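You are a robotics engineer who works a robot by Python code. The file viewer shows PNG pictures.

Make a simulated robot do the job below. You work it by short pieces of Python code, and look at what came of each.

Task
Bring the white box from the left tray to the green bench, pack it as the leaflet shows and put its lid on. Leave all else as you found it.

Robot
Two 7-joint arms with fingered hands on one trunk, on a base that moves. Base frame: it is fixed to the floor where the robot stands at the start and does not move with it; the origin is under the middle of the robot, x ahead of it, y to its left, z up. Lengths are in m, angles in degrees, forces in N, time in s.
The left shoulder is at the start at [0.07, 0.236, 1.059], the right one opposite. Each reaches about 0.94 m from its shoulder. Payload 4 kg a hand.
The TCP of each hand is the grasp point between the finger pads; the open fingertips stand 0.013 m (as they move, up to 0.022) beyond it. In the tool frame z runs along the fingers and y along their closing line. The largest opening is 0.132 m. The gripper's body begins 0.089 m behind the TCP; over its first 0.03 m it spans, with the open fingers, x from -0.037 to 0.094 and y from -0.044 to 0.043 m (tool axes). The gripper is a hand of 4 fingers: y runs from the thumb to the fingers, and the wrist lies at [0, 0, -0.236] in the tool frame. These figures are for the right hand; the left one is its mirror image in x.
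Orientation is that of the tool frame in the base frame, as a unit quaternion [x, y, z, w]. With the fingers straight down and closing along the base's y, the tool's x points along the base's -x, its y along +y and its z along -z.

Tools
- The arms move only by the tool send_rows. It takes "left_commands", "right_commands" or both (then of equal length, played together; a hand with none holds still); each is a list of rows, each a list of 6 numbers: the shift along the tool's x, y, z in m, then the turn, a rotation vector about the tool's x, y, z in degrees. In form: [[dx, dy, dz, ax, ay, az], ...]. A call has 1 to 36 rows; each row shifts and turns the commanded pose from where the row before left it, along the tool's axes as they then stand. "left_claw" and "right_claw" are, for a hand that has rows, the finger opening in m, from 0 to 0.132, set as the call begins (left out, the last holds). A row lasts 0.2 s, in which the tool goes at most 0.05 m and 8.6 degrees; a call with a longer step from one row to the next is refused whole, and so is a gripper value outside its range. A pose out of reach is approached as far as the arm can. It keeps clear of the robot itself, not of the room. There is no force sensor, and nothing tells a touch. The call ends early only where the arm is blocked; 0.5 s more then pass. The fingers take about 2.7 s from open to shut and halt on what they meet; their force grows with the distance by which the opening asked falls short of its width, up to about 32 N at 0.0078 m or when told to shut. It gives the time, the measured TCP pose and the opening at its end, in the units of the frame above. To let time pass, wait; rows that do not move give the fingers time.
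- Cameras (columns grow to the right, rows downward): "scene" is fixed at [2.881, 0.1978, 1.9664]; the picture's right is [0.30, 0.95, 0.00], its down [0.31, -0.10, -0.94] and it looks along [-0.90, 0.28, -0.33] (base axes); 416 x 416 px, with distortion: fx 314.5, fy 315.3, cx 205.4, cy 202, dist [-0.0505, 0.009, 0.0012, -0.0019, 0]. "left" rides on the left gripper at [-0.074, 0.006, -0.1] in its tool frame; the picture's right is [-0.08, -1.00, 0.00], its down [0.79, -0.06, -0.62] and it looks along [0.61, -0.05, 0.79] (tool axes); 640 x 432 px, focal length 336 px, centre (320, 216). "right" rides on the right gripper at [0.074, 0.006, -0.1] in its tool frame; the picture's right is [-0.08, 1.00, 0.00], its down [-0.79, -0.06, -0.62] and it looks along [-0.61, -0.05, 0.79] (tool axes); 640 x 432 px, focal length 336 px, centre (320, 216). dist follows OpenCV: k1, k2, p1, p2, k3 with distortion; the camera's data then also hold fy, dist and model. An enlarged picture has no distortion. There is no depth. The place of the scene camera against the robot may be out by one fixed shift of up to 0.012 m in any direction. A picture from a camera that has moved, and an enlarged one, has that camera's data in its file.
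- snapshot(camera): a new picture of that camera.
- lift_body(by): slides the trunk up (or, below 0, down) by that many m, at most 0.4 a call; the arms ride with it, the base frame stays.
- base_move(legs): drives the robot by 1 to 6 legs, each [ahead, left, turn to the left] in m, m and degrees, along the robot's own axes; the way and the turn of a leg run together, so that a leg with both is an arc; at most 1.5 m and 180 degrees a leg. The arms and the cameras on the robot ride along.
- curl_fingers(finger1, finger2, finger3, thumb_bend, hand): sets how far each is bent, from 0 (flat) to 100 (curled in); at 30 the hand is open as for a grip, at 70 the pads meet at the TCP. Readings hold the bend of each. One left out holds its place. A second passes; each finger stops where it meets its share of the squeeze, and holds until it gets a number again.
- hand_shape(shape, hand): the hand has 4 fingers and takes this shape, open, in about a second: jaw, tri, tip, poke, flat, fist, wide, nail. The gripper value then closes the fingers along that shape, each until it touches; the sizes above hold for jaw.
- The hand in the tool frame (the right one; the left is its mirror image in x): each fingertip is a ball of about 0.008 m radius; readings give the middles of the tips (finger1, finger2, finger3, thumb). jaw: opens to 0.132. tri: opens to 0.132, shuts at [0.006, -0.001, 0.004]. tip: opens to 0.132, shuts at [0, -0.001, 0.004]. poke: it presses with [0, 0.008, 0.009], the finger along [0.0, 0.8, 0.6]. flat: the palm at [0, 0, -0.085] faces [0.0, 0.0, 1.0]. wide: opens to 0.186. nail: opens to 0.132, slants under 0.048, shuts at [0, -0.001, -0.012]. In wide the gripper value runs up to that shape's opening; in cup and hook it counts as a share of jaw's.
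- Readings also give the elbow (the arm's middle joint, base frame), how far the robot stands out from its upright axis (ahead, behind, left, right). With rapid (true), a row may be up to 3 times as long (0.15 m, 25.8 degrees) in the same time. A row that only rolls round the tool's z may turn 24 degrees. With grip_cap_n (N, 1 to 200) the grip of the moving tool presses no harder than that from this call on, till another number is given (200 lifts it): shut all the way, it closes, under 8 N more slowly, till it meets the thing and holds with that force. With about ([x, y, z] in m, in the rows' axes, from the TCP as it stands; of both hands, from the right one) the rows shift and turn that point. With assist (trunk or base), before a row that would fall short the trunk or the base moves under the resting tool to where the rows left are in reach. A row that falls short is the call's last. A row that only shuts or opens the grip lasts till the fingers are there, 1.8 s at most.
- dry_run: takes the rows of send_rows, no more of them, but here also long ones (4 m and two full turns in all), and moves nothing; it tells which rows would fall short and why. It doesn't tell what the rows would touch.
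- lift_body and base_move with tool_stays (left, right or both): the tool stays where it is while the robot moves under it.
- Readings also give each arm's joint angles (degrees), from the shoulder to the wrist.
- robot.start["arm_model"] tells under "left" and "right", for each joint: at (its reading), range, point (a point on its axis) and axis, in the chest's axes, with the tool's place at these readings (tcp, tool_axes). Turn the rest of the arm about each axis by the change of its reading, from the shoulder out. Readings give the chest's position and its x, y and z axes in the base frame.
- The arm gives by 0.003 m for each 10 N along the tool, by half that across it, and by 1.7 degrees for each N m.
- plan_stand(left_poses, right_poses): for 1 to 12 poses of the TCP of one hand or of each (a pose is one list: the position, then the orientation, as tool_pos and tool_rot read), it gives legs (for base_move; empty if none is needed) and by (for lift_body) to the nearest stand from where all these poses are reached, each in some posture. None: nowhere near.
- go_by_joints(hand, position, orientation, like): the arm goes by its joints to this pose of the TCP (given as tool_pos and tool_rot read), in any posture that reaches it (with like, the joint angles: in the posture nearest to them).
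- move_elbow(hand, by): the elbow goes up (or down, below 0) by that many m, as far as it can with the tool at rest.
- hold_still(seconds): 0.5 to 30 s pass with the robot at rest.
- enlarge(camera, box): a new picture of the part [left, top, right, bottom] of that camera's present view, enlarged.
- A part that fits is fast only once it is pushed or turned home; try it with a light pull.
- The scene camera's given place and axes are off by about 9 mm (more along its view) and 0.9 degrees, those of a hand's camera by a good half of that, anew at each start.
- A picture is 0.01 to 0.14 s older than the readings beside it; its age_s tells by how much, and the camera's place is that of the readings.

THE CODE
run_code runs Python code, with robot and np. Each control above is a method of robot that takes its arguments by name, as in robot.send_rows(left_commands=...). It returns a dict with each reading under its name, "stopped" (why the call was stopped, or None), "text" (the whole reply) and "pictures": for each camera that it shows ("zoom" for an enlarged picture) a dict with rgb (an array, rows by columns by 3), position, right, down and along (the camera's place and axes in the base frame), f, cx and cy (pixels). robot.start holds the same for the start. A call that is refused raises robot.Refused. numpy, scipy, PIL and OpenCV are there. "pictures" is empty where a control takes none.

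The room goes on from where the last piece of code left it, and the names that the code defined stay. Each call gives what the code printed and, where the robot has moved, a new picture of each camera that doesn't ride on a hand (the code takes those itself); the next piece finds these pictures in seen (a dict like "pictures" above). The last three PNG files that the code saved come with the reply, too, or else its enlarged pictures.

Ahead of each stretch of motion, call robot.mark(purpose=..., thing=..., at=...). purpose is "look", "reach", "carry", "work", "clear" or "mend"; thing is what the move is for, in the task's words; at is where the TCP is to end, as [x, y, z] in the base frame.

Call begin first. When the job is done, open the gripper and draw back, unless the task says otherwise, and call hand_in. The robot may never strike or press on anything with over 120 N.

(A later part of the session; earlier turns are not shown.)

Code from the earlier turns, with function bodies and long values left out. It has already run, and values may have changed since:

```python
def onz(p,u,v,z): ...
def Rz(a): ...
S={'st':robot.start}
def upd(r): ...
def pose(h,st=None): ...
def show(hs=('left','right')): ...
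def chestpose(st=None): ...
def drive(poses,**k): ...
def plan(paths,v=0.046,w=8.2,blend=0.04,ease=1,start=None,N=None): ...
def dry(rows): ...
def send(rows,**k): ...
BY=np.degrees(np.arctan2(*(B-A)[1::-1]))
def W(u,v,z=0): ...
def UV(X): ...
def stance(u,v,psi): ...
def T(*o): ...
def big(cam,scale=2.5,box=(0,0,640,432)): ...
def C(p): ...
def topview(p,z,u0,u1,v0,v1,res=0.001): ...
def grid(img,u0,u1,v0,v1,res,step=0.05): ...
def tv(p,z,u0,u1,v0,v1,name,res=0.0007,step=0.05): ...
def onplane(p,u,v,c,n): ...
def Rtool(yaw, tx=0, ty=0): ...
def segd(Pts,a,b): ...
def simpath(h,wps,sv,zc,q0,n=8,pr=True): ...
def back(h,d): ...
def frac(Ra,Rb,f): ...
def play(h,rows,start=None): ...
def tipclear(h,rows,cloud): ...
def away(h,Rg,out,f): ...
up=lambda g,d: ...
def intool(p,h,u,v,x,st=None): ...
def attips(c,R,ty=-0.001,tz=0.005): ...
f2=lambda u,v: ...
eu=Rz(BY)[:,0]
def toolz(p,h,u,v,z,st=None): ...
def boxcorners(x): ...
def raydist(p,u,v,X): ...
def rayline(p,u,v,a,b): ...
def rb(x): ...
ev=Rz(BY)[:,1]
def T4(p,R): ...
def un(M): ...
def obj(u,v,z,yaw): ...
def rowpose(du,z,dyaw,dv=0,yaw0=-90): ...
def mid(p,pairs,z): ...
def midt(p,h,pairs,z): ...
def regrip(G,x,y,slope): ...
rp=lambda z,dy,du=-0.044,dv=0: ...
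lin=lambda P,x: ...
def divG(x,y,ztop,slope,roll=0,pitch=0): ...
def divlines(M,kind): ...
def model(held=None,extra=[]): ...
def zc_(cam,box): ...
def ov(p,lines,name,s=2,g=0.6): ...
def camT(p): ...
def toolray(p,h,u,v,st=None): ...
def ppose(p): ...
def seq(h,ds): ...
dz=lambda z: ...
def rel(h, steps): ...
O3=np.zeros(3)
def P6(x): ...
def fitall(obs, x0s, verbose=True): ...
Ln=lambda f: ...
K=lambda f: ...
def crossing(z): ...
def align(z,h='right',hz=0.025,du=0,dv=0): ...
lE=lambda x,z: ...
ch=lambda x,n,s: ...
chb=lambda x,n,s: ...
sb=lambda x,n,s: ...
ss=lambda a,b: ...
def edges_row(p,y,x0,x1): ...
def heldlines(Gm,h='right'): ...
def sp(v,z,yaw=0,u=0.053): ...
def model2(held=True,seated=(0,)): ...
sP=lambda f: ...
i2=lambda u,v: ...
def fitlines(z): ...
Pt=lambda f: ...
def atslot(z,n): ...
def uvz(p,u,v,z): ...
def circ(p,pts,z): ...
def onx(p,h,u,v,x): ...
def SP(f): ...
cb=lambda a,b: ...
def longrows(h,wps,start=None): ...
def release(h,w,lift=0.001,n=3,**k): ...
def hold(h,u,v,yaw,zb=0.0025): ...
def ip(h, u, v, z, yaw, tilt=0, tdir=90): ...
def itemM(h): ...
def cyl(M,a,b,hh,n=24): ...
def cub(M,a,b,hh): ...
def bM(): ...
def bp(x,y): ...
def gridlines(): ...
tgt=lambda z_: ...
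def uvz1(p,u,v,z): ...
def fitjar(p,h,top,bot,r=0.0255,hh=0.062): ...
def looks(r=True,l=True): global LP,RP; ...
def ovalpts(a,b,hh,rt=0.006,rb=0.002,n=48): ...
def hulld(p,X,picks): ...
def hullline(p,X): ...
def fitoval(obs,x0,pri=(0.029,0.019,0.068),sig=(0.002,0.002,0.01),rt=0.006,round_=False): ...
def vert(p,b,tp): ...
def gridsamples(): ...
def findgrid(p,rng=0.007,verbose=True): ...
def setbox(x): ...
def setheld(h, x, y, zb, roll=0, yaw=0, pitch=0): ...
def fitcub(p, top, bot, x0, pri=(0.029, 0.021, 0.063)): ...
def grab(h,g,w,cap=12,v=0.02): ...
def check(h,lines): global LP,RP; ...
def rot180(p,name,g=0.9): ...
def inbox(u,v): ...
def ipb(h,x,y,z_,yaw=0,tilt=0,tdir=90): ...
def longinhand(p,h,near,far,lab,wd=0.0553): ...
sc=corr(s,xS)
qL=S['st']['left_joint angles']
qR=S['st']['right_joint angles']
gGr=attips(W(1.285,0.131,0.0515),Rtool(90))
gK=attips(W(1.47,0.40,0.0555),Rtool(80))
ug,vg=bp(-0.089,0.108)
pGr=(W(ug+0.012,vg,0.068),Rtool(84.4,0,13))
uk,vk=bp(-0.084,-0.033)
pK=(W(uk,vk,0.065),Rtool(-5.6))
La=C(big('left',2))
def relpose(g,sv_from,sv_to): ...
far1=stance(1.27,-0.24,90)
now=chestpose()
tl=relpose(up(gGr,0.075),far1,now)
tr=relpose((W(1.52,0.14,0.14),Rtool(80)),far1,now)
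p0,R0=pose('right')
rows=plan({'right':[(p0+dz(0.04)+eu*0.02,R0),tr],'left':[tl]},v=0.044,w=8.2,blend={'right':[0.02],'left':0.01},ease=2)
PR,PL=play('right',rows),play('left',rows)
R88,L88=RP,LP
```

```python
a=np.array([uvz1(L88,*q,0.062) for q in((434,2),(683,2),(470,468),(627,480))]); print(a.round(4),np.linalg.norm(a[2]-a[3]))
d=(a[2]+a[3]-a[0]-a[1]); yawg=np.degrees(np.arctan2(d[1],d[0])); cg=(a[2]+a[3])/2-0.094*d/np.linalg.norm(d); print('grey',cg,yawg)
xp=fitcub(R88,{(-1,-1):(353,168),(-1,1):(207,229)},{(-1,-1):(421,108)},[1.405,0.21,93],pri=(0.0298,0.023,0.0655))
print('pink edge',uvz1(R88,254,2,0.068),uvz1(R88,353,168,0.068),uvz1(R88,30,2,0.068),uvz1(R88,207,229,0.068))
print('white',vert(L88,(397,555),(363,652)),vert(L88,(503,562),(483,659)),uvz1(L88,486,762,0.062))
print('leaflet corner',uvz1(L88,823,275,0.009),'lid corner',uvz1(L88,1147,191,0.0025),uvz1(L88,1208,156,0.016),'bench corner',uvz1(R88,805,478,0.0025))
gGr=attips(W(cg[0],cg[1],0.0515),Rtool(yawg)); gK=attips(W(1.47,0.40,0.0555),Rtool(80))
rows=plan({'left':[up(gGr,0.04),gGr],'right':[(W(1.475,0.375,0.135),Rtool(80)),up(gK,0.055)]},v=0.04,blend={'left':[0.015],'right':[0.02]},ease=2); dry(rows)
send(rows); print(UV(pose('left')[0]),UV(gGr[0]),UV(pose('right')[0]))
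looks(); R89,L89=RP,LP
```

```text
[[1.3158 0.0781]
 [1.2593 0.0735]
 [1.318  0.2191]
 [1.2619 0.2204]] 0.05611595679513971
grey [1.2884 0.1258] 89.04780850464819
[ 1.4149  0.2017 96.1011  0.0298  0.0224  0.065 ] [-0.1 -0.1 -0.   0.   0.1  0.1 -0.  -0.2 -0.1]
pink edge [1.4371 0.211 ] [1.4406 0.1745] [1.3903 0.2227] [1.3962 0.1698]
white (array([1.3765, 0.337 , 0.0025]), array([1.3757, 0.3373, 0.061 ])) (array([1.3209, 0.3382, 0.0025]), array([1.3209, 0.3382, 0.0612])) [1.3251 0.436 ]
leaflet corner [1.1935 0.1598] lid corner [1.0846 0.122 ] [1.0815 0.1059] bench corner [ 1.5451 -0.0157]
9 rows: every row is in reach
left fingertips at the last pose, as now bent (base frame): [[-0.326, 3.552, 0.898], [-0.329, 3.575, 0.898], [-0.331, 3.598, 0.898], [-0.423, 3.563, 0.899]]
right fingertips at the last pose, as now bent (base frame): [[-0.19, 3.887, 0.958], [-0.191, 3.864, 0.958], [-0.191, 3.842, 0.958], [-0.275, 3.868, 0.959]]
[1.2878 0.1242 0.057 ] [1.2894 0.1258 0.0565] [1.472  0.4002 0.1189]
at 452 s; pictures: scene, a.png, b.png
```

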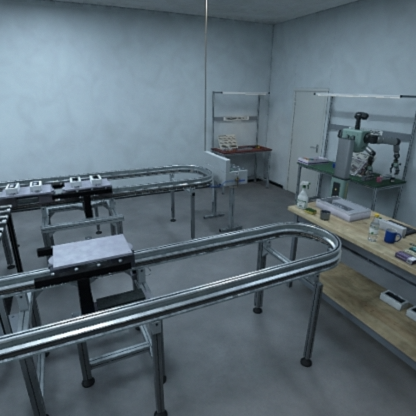

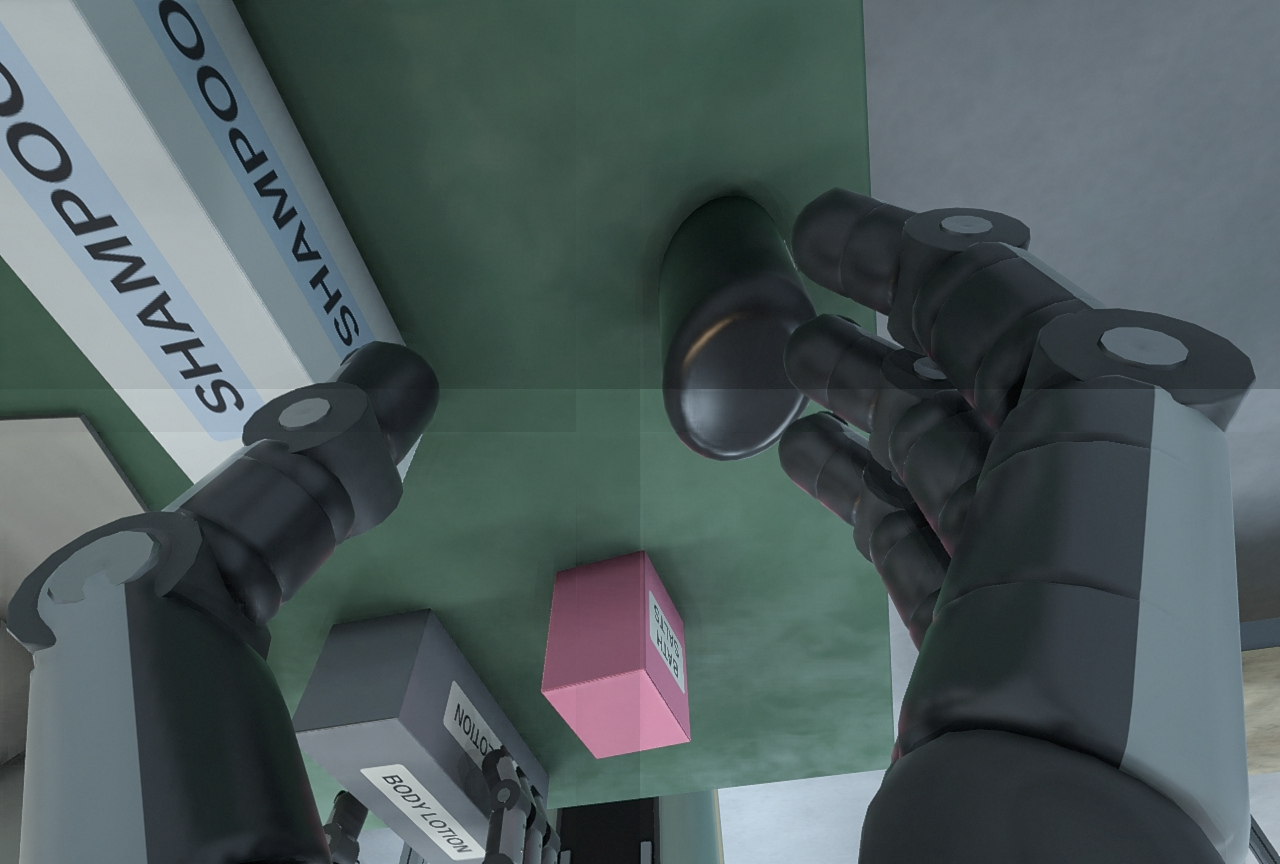

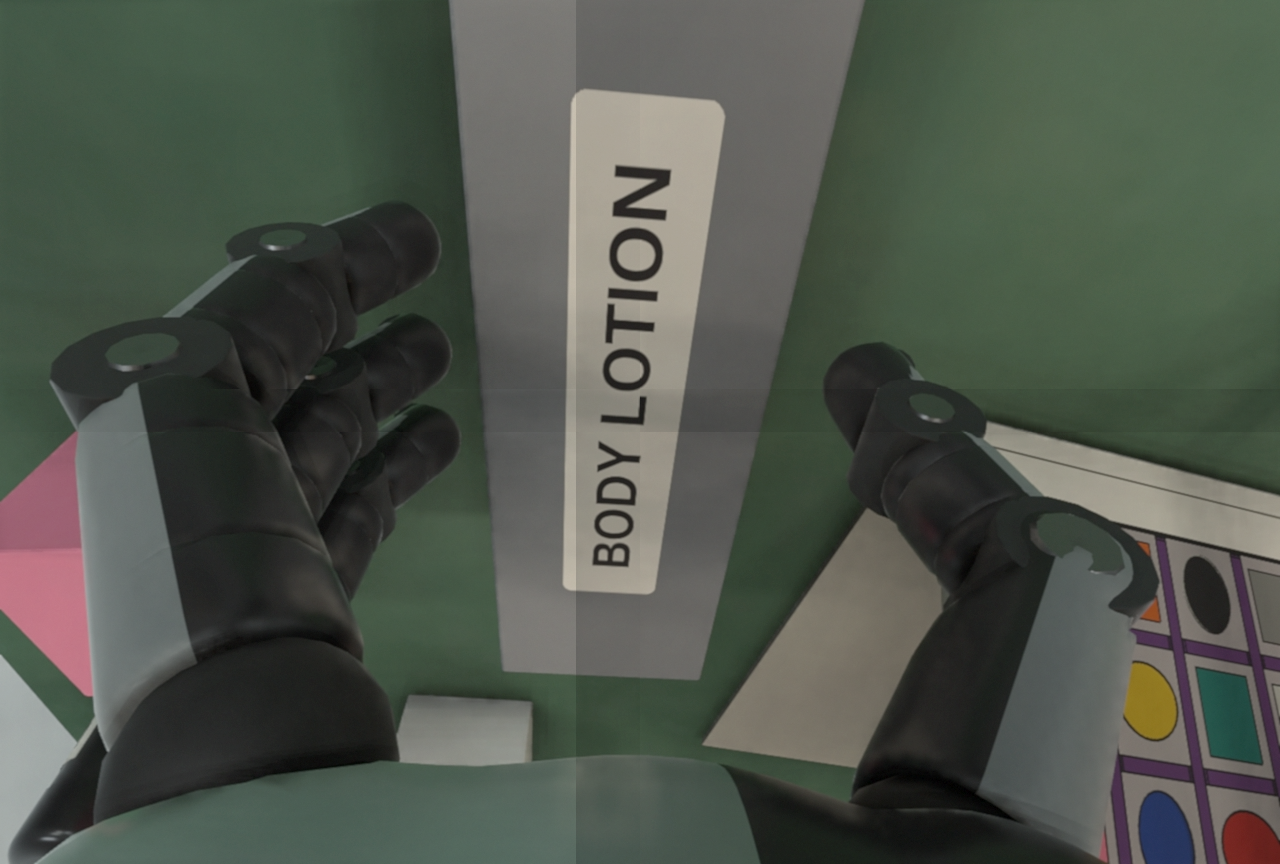

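```python
xk=fitoval([(R89,[(660,290),(668,245),(700,205),(735,194),(765,207),(664,400),(680,437),(720,460),(765,450),(795,418),(815,312)])],[1.49,0.37,65],pri=(0.0295,0.021,0.066),sig=(0.001,0.001,0.002))
M=obj(xk[0],xk[1],0.0025,xk[2]); X=ovalpts(*xk[3:])@M[:3,:3].T+M[:3,3]
ov(R89,[hullline(R89,X)]+cyl(M,*xk[3:]),'/tmp/a.png',1,0.6)
xp=fitcub(R89,{(1,-1):(644,669),(1,1):(541,692),(-1,-1):(690,741),(-1,1):(597,758)},{(1,-1):(644,551),(1,1):(556,572)},xp[:3],pri=(0.0298,0.023,0.0655))
print('white',uvz1(R89,2,257,0.062),uvz1(R89,193,483,0.062),uvz1(R89,86,2,0.062),uvz1(R89,312,380,0.062))
```

```text
[ 1.4951  0.3621 67.9504  0.0303  0.0211  0.0672] [-0.8  0.5  0.1 -0.2  0.3  0.4  0.1 -0.2  1.  -0.8  0.2  0.8  0.1  0.6  0.1]
[ 1.4158  0.203  96.1088  0.0296  0.0228  0.0637] [ 0.1  0.1  0.1 -0.3  0.  -0.1 -0.3  0.4 -0.3 -0.5  0.3  0.5 -0.1 -0.1 -0.4]
white [1.3216 0.4409] [1.3196 0.3634] [1.3816 0.4812] [1.3772 0.3887]
at 452 s; pictures: a.png
```

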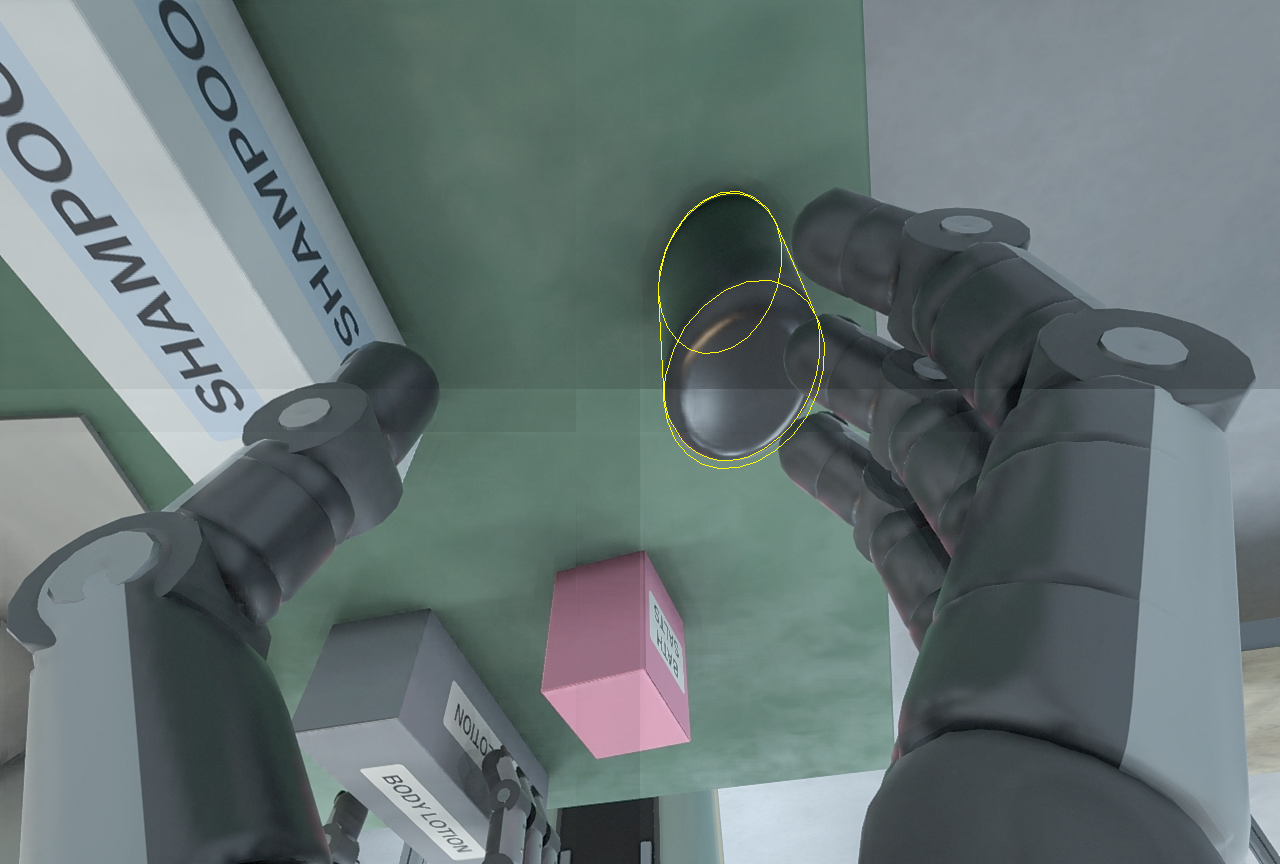

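```python
gK=attips(W(xk[0],xk[1],0.0555),Rtool(xk[2]))
robot.mark(purpose='reach',thing='black bottle',at=[float(x) for x in gK[0]])
rows=plan({'right':[up(gK,0.032),gK]},v=0.022,w=5,blend=0.012,ease=1); rows['left_commands']=[[0]*6]*len(rows['right_commands'])
send(rows,left_claw=0.03,grip_cap_n=22); print(UV(pose('right')[0]),UV(gK[0]))
send({'right_commands':[[0]*6]},right_claw=0.02,grip_cap_n=14)
for h in('left','right'): print(h,UV(pose(h)[0]),S['st'][h+'_grip_width'],S['st'][h+'_fingertips'])
looks(); R90,L90=RP,LP
```

```text
[1.4961 0.3592 0.0587] [1.496  0.3617 0.0605]
left [1.287  0.1255 0.0588] 0.0492 [[-0.0234, 0.0343, 0.0055], [0.0001, 0.0338, 0.0045], [0.0232, 0.0336, 0.0044], [0.0, -0.0336, 0.0039]]
right [1.4962 0.361  0.0587] 0.034 [[0.0227, 0.0225, 0.0049], [-0.0005, 0.0271, 0.0062], [-0.0226, 0.0211, 0.0051], [0.0005, -0.0279, 0.0029]]
at 455 s; pictures: scene, a.png, b.png
```

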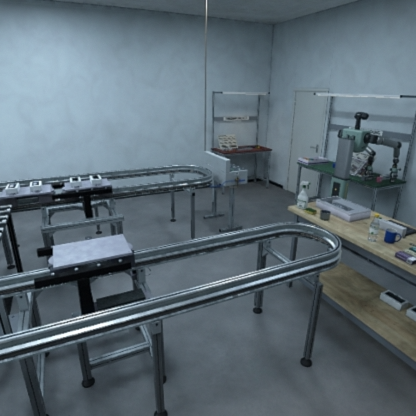

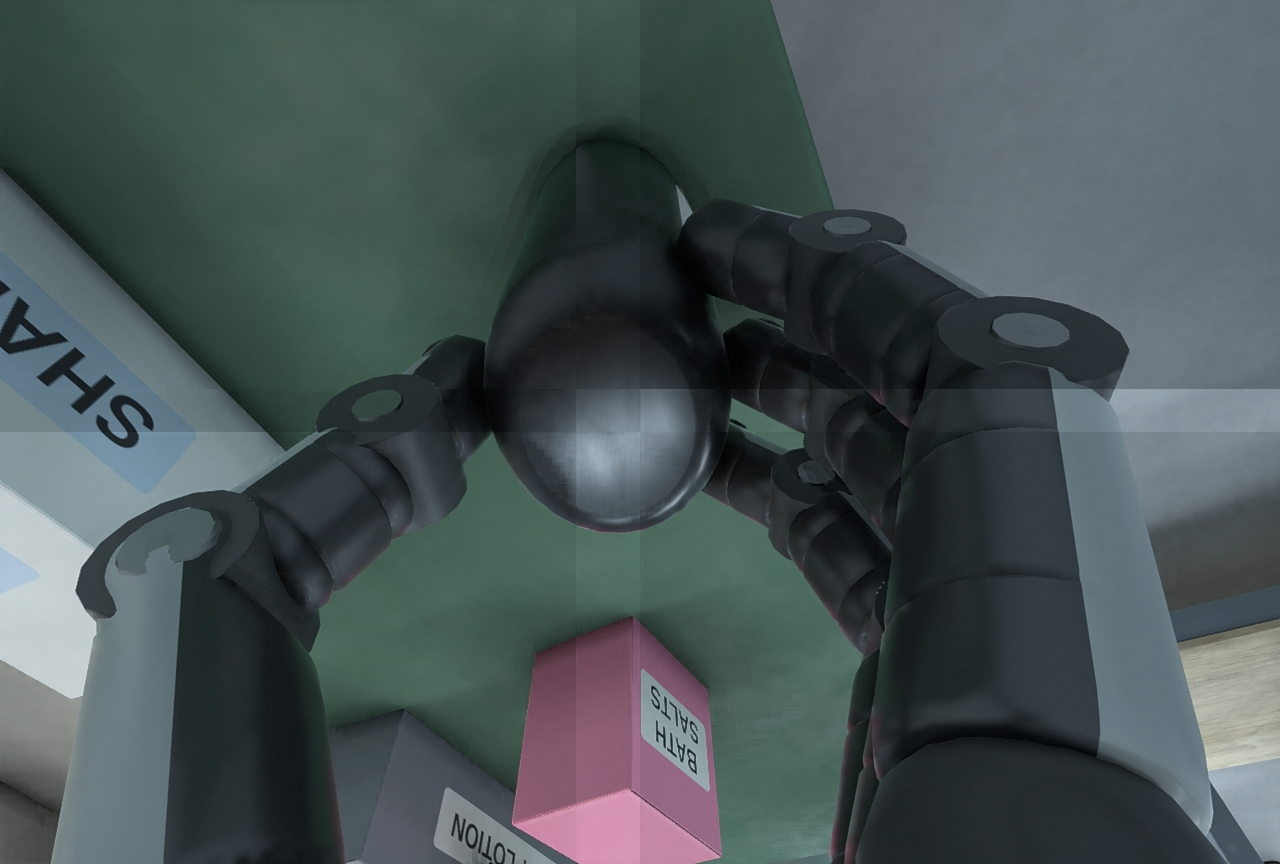

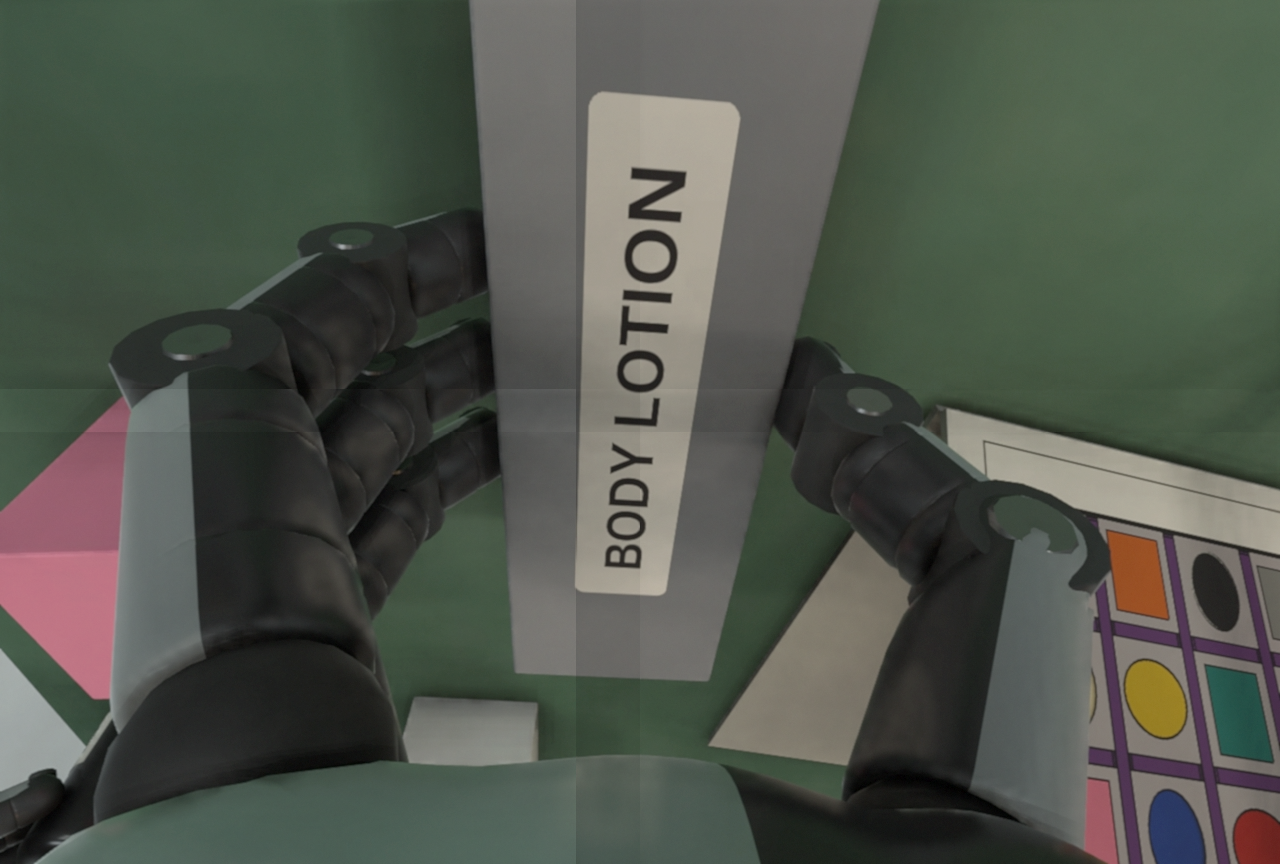

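```python
zt,c,sl,a,b=longinhand(L90,'left',((470,2),(878,2)),((516,673),(709,681)),((665,97),(621,594)))
setheld('left',c[0],b[1]+sl*(c[0]-b[0]),0.0550,0,-np.degrees(np.arctan(sl)))
setheld('right',0.0005,-0.002,0.0568,1)
ov(L90,cub(itemM('left'),0.094,0.0277,0.060),'/tmp/b.png',1,0.8); ov(R90,cyl(itemM('right'),0.0298,0.021,0.066),'/tmp/a.png',1,0.6)
pl,Rl=pose('left'); pr,Rr=pose('right')
rows=plan({'left':[(pl+dz(0.06),Rl),(pl+dz(0.105)-ev*0.02,Rl)],'right':[(pr+dz(0.10),Rr),(W(1.50,0.12,0.168),Rtool(0))]},v=0.042,w=8,blend={'left':[0.02],'right':[0.03]},ease=2)
PR,PL=play('right',rows),play('left',rows); print([round(float(np.linalg.norm((a[0]-b[0])[:2])),3) for a,b in zip(PR,PL)])
dry(rows)
box1=stance(0.21,-0.255,96)
robot.mark(purpose='carry',thing='grey carton',at=[float(x) for x in pGr[0]])
send(rows); 
for h in('left','right'): print(h,UV(pose(h)[0]),S['st'][h+'_grip_width'],S['st'][h+'_fingertips'])
looks()
```

```text
zt -0.003 near w 0.0558 end [ 0.0979  0.0001 -0.003 ] label centre [ 0.0033 -0.0001 -0.003 ] yaw 0.08
[0.315, 0.315, 0.315, 0.314, 0.3, 0.282, 0.265, 0.25, 0.238, 0.228, 0.221, 0.216, 0.214, 0.214]
13 rows: every row is in reach
left fingertips at the last pose, as now bent (base frame): [[-0.336, 3.53, 1.003], [-0.339, 3.553, 1.003], [-0.342, 3.576, 1.003], [-0.407, 3.545, 1.004]]
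right fingertips at the last pose, as now bent (base frame): [[-0.141, 3.574, 1.008], [-0.163, 3.566, 1.007], [-0.187, 3.569, 1.008], [-0.17, 3.62, 1.01]]
left [1.2878 0.1049 0.1619] 0.0491 [[-0.0234, 0.0343, 0.0055], [0.0001, 0.0338, 0.0045], [0.0232, 0.0336, 0.0044], [0.0, -0.0336, 0.0039]]
right [1.4972 0.1217 0.1661] 0.033 [[0.0227, 0.0225, 0.0049], [-0.0005, 0.0271, 0.0062], [-0.0234, 0.0202, 0.0045], [0.0009, -0.0271, 0.0024]]
at 458 s; pictures: scene, a.png, b.png
```

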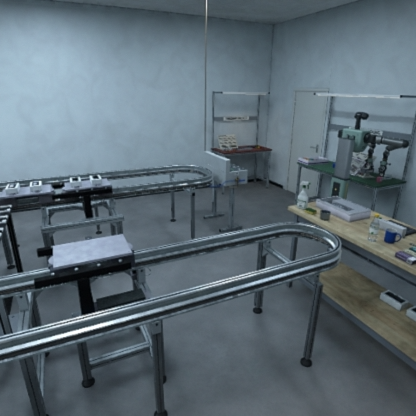

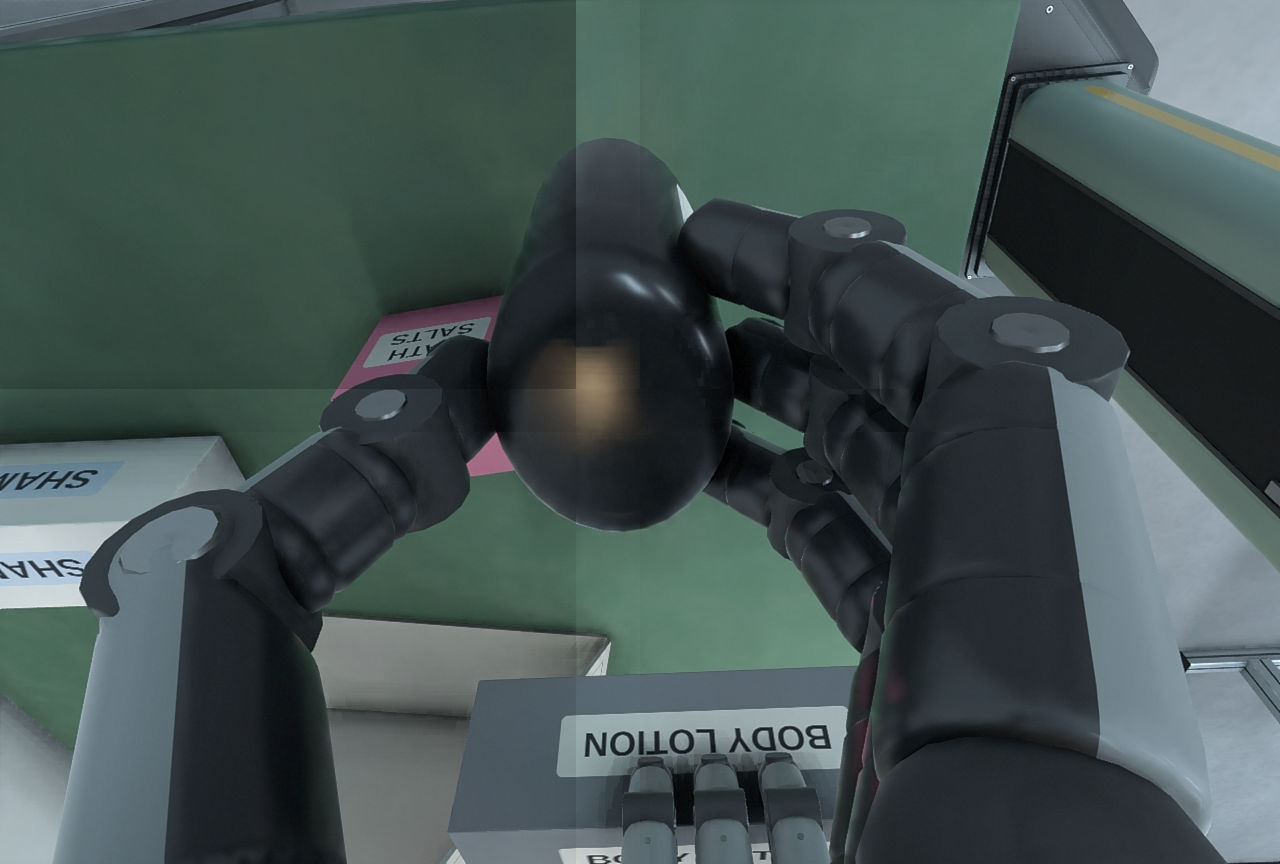

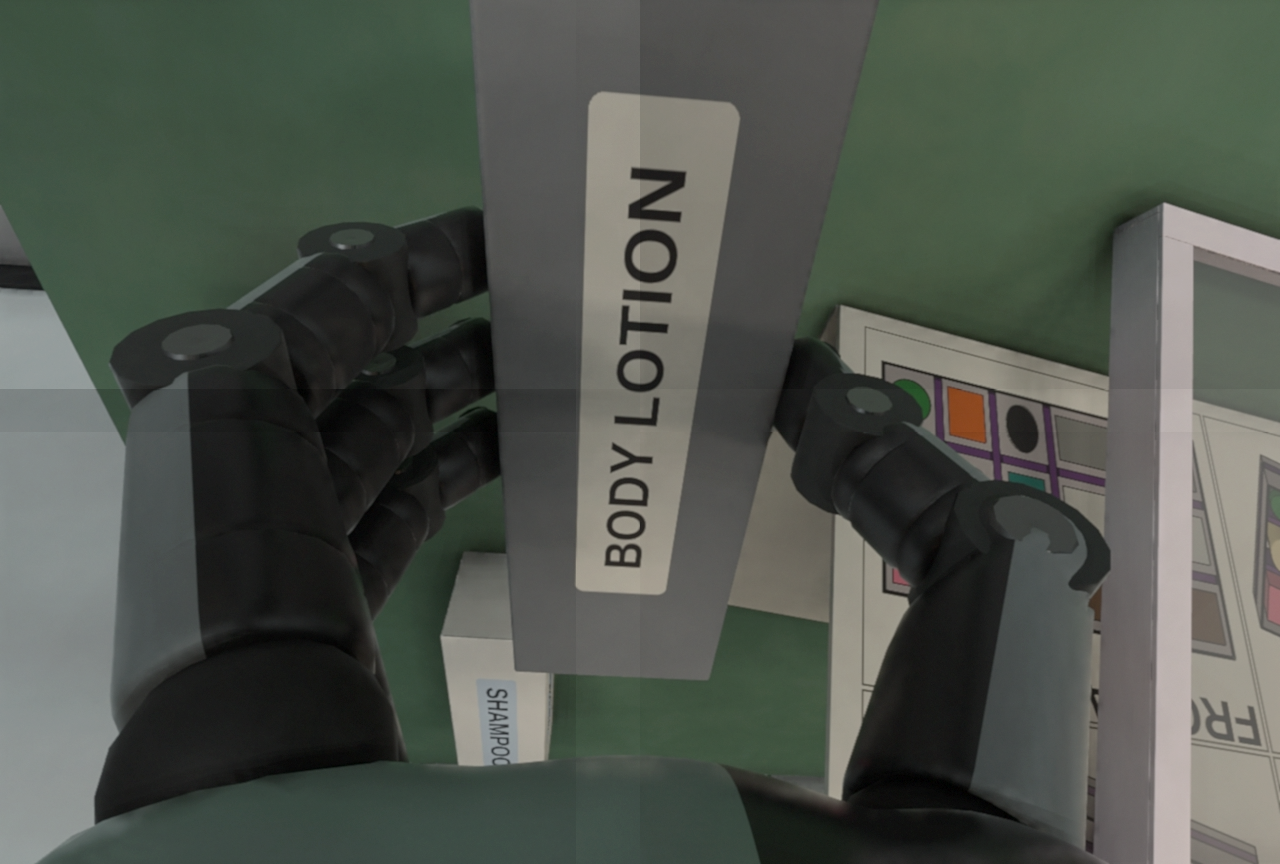

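```python
setheld('left',c[0],b[1]+sl*(c[0]-b[0]),0.0563,0,-np.degrees(np.arctan(sl)))
drive([stance(1.19,-0.325,90.4),stance(0.55,-0.32,90.4),box1]); show(); print(UV(chestpose()[:2]),chestpose()[2]-BY,UV(pose('right')[0]),UV(pose('left')[0]))
looks(); R91,L91=RP,LP; setbox([0.146,0.2185,-5.5]); xr=findgrid(R91,0.012); xl=findgrid(L91,0.012)
setbox(xr); ov(R91,gridlines(),'/tmp/a.png',1,0.8); setbox(xl); ov(L91,gridlines(),'/tmp/b.png',1,0.8)
```

```text
legs [[-0.081, 0.065, -0.062], [0.009, 0.64, 0.0], [0.084, 0.336, 5.6]]
left [-1.4346, 3.3819, 1.0073] [0.617, 0.787, -0.001, 0.0] w 0.049 q [85.9, 2.3, -110.4, 108.7, -71.9, -10.6, 104.0] elb [-1.6979, 3.3771, 1.4145]
right [-1.2332, 3.4505, 1.0121] [0.992, 0.126, -0.002, 0.001] w 0.0329 q [84.8, 55.4, -110.9, 127.7, -71.2, -17.5, -19.4] elb [-0.9675, 3.4431, 1.4222]
base [-1.3774, 3.0342, 105.2] chest [-1.3771, 3.0385, 1.4519] out [0.489, 0.288, 0.303, 0.58] t 464.9
[ 0.2219 -0.2627  0.    ] 97.30766550209508 [0.4211 0.1256 0.1661] [0.2121 0.0854 0.1613]
right grid [ 0.143   0.2202 -5.3298] score 146
left grid [ 0.1424  0.2195 -5.9694] score 178
at 465 s; pictures: scene, a.png, b.png
```

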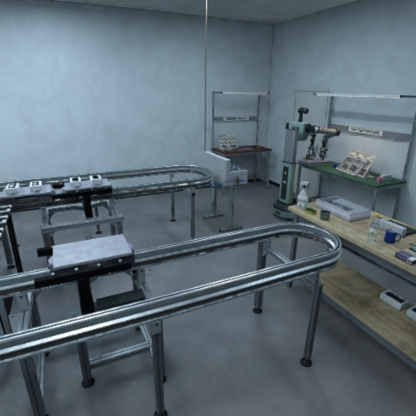

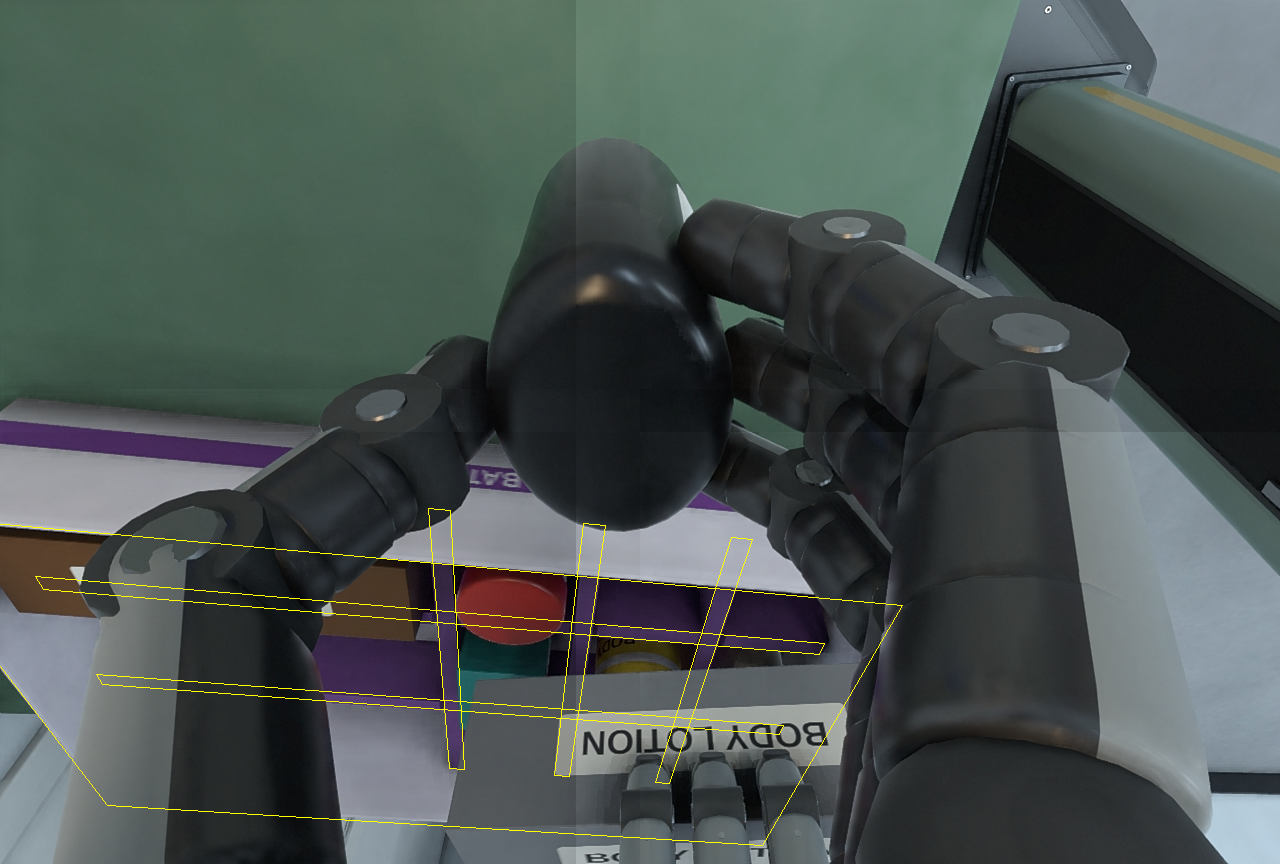

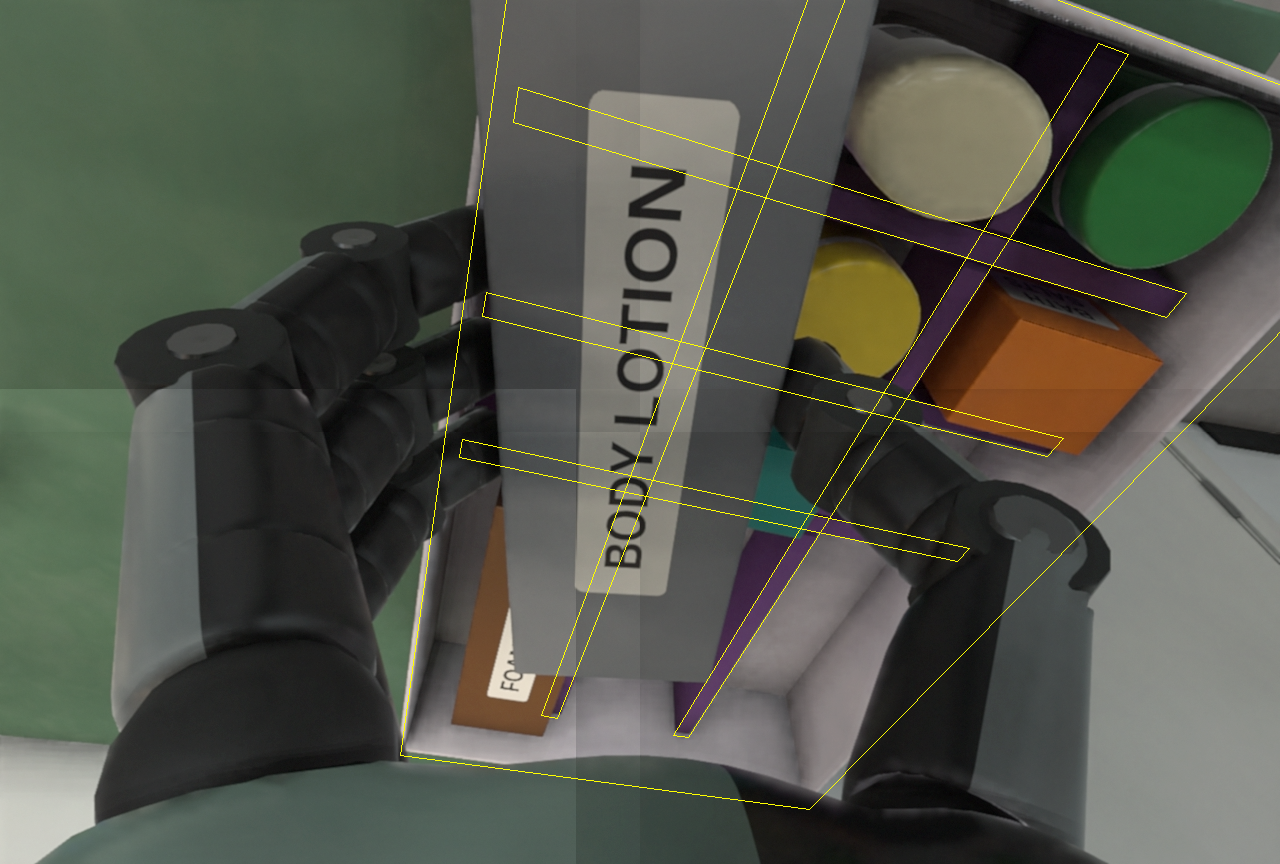

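```python
setbox((xl+xr)/2)
wps=[ipb('left',-0.08,0.10,0.103,90,5,0),ipb('left',-0.085,0.108,0.092,90,5,0)]
fin=ipb('left',-0.084,0.109,0.0125,90,9,0)
dry(longrows('left',wps+[fin]))
rows=plan({'left':wps},v=0.04,w=6,blend=0.015,ease=2); send(rows); show(('left',)); print(S['st']['left_fingertips'])
xl,xr=check('left',cub(itemM('left'),0.094,0.0277,0.060)); R92,L92=RP,LP
```

```text
3 rows: every row is in reach
left fingertips at the last pose, as now bent (base frame): [[-1.566, 3.587, 0.904], [-1.566, 3.61, 0.905], [-1.568, 3.633, 0.906], [-1.633, 3.607, 0.917]]
left [-1.6038, 3.6076, 0.9956] [0.691, 0.722, -0.03, -0.031] w 0.049 q [89.2, 3.4, -120.4, 61.6, -65.8, 9.6, 48.3] elb [-1.7064, 3.3742, 1.4309]
base [-1.3773, 3.0342, 105.2] chest [-1.3763, 3.0408, 1.4486] out [0.662, 0.288, 0.311, 0.582] t 467.9
[[-0.0229, 0.0338, 0.006], [0.0001, 0.0338, 0.0045], [0.0227, 0.0327, 0.0053], [0.0, -0.0336, 0.0039]]
left grid [ 0.1438  0.2161 -5.5428] score 55
right grid [ 0.1405  0.2198 -4.9878] score 237
left item in box [-0.084   0.1124  0.0935]
right item in box [-0.0793  0.1098  0.0935]
at 468 s; pictures: scene, b.png, a.png
```

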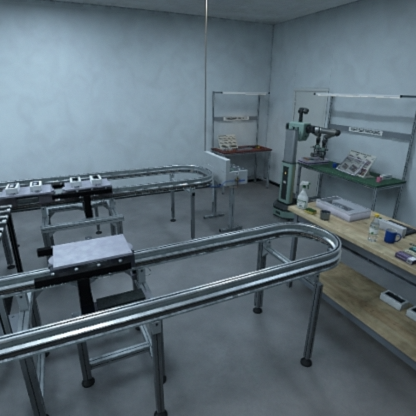

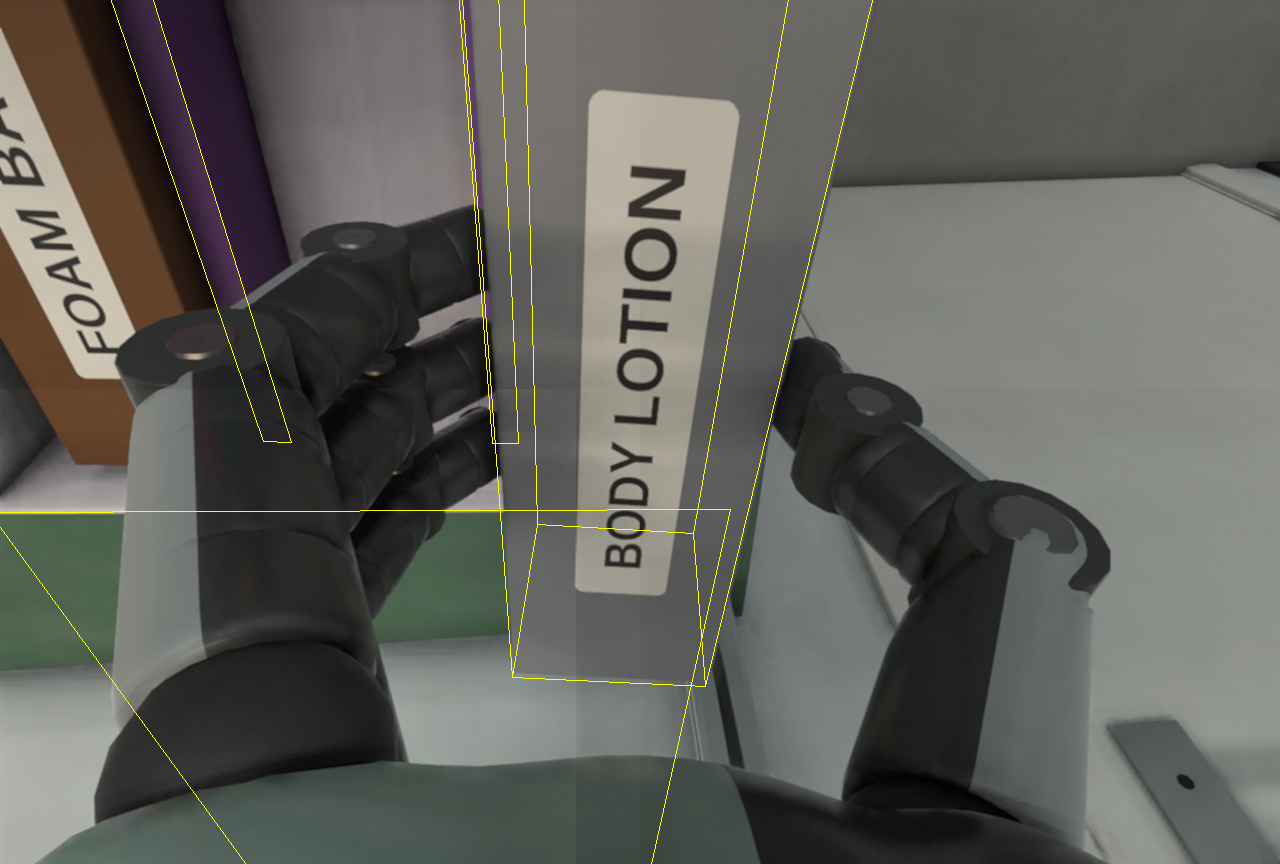

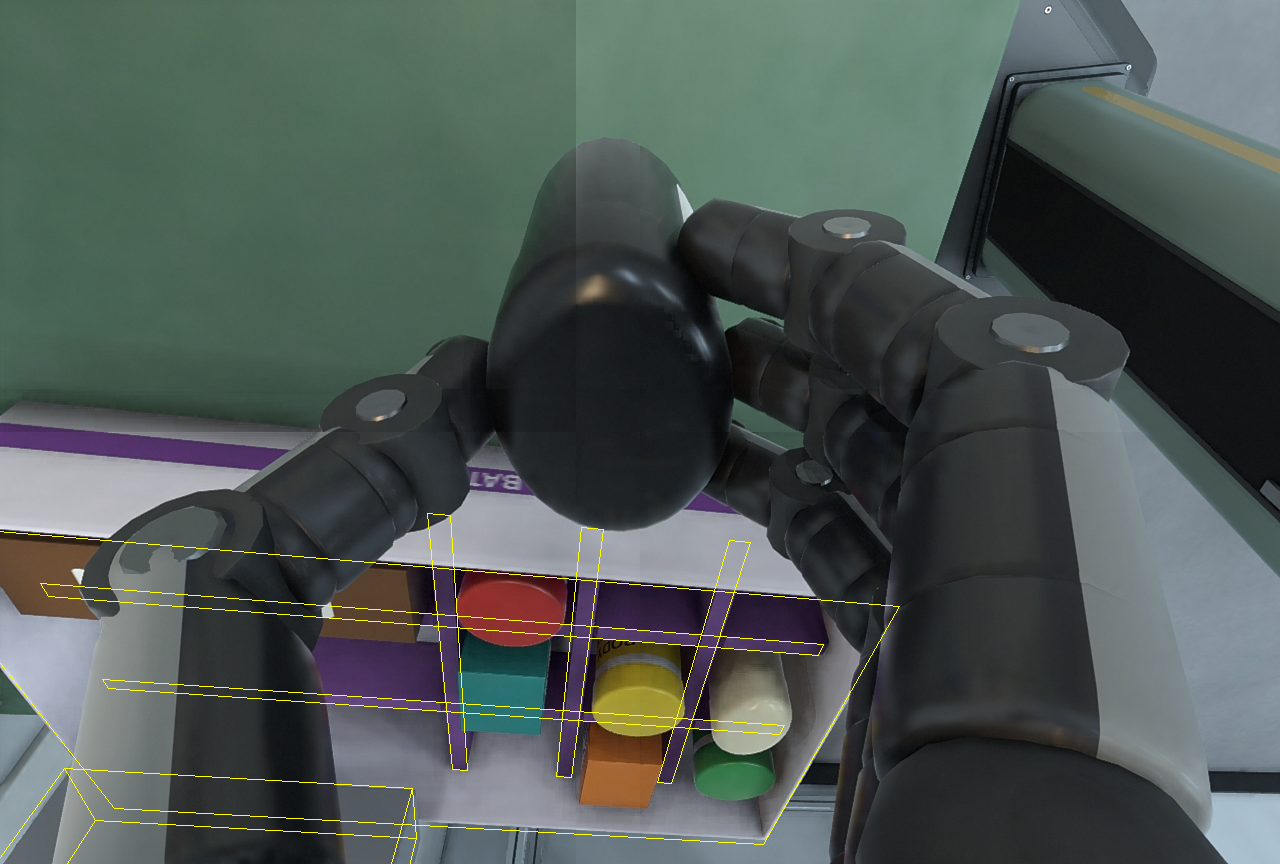

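```python
setbox([0.1435,0.2168,-5.5])
wps=[ipb('left',-0.085,0.108,0.083,90,6,0),ipb('left',-0.0845,0.1085,0.045,90,8,0),ipb('left',-0.084,0.109,0.0128,90,9,0)]
send(plan({'left':wps},v=0.016,w=3,blend=0.005,ease=2)); print((np.linalg.inv(bM())@itemM('left'))[:3,3],S['st']['left_fingertips'],S['st']['left_bend'])
looks(r=False); Rz_=zc_('right',[0,250,260,426]); ov(Rz_,[],'/tmp/a.png',2,0.8)
```

```text
[-0.0843  0.1076  0.0145] [[-0.0229, 0.0338, 0.005], [0.0001, 0.0338, 0.0045], [0.0227, 0.0327, 0.0053], [0.0, -0.0336, 0.0039]] [55.0, 55.0, 55.0, 56.0]
at 470 s; pictures: scene, b.png, a.png
```

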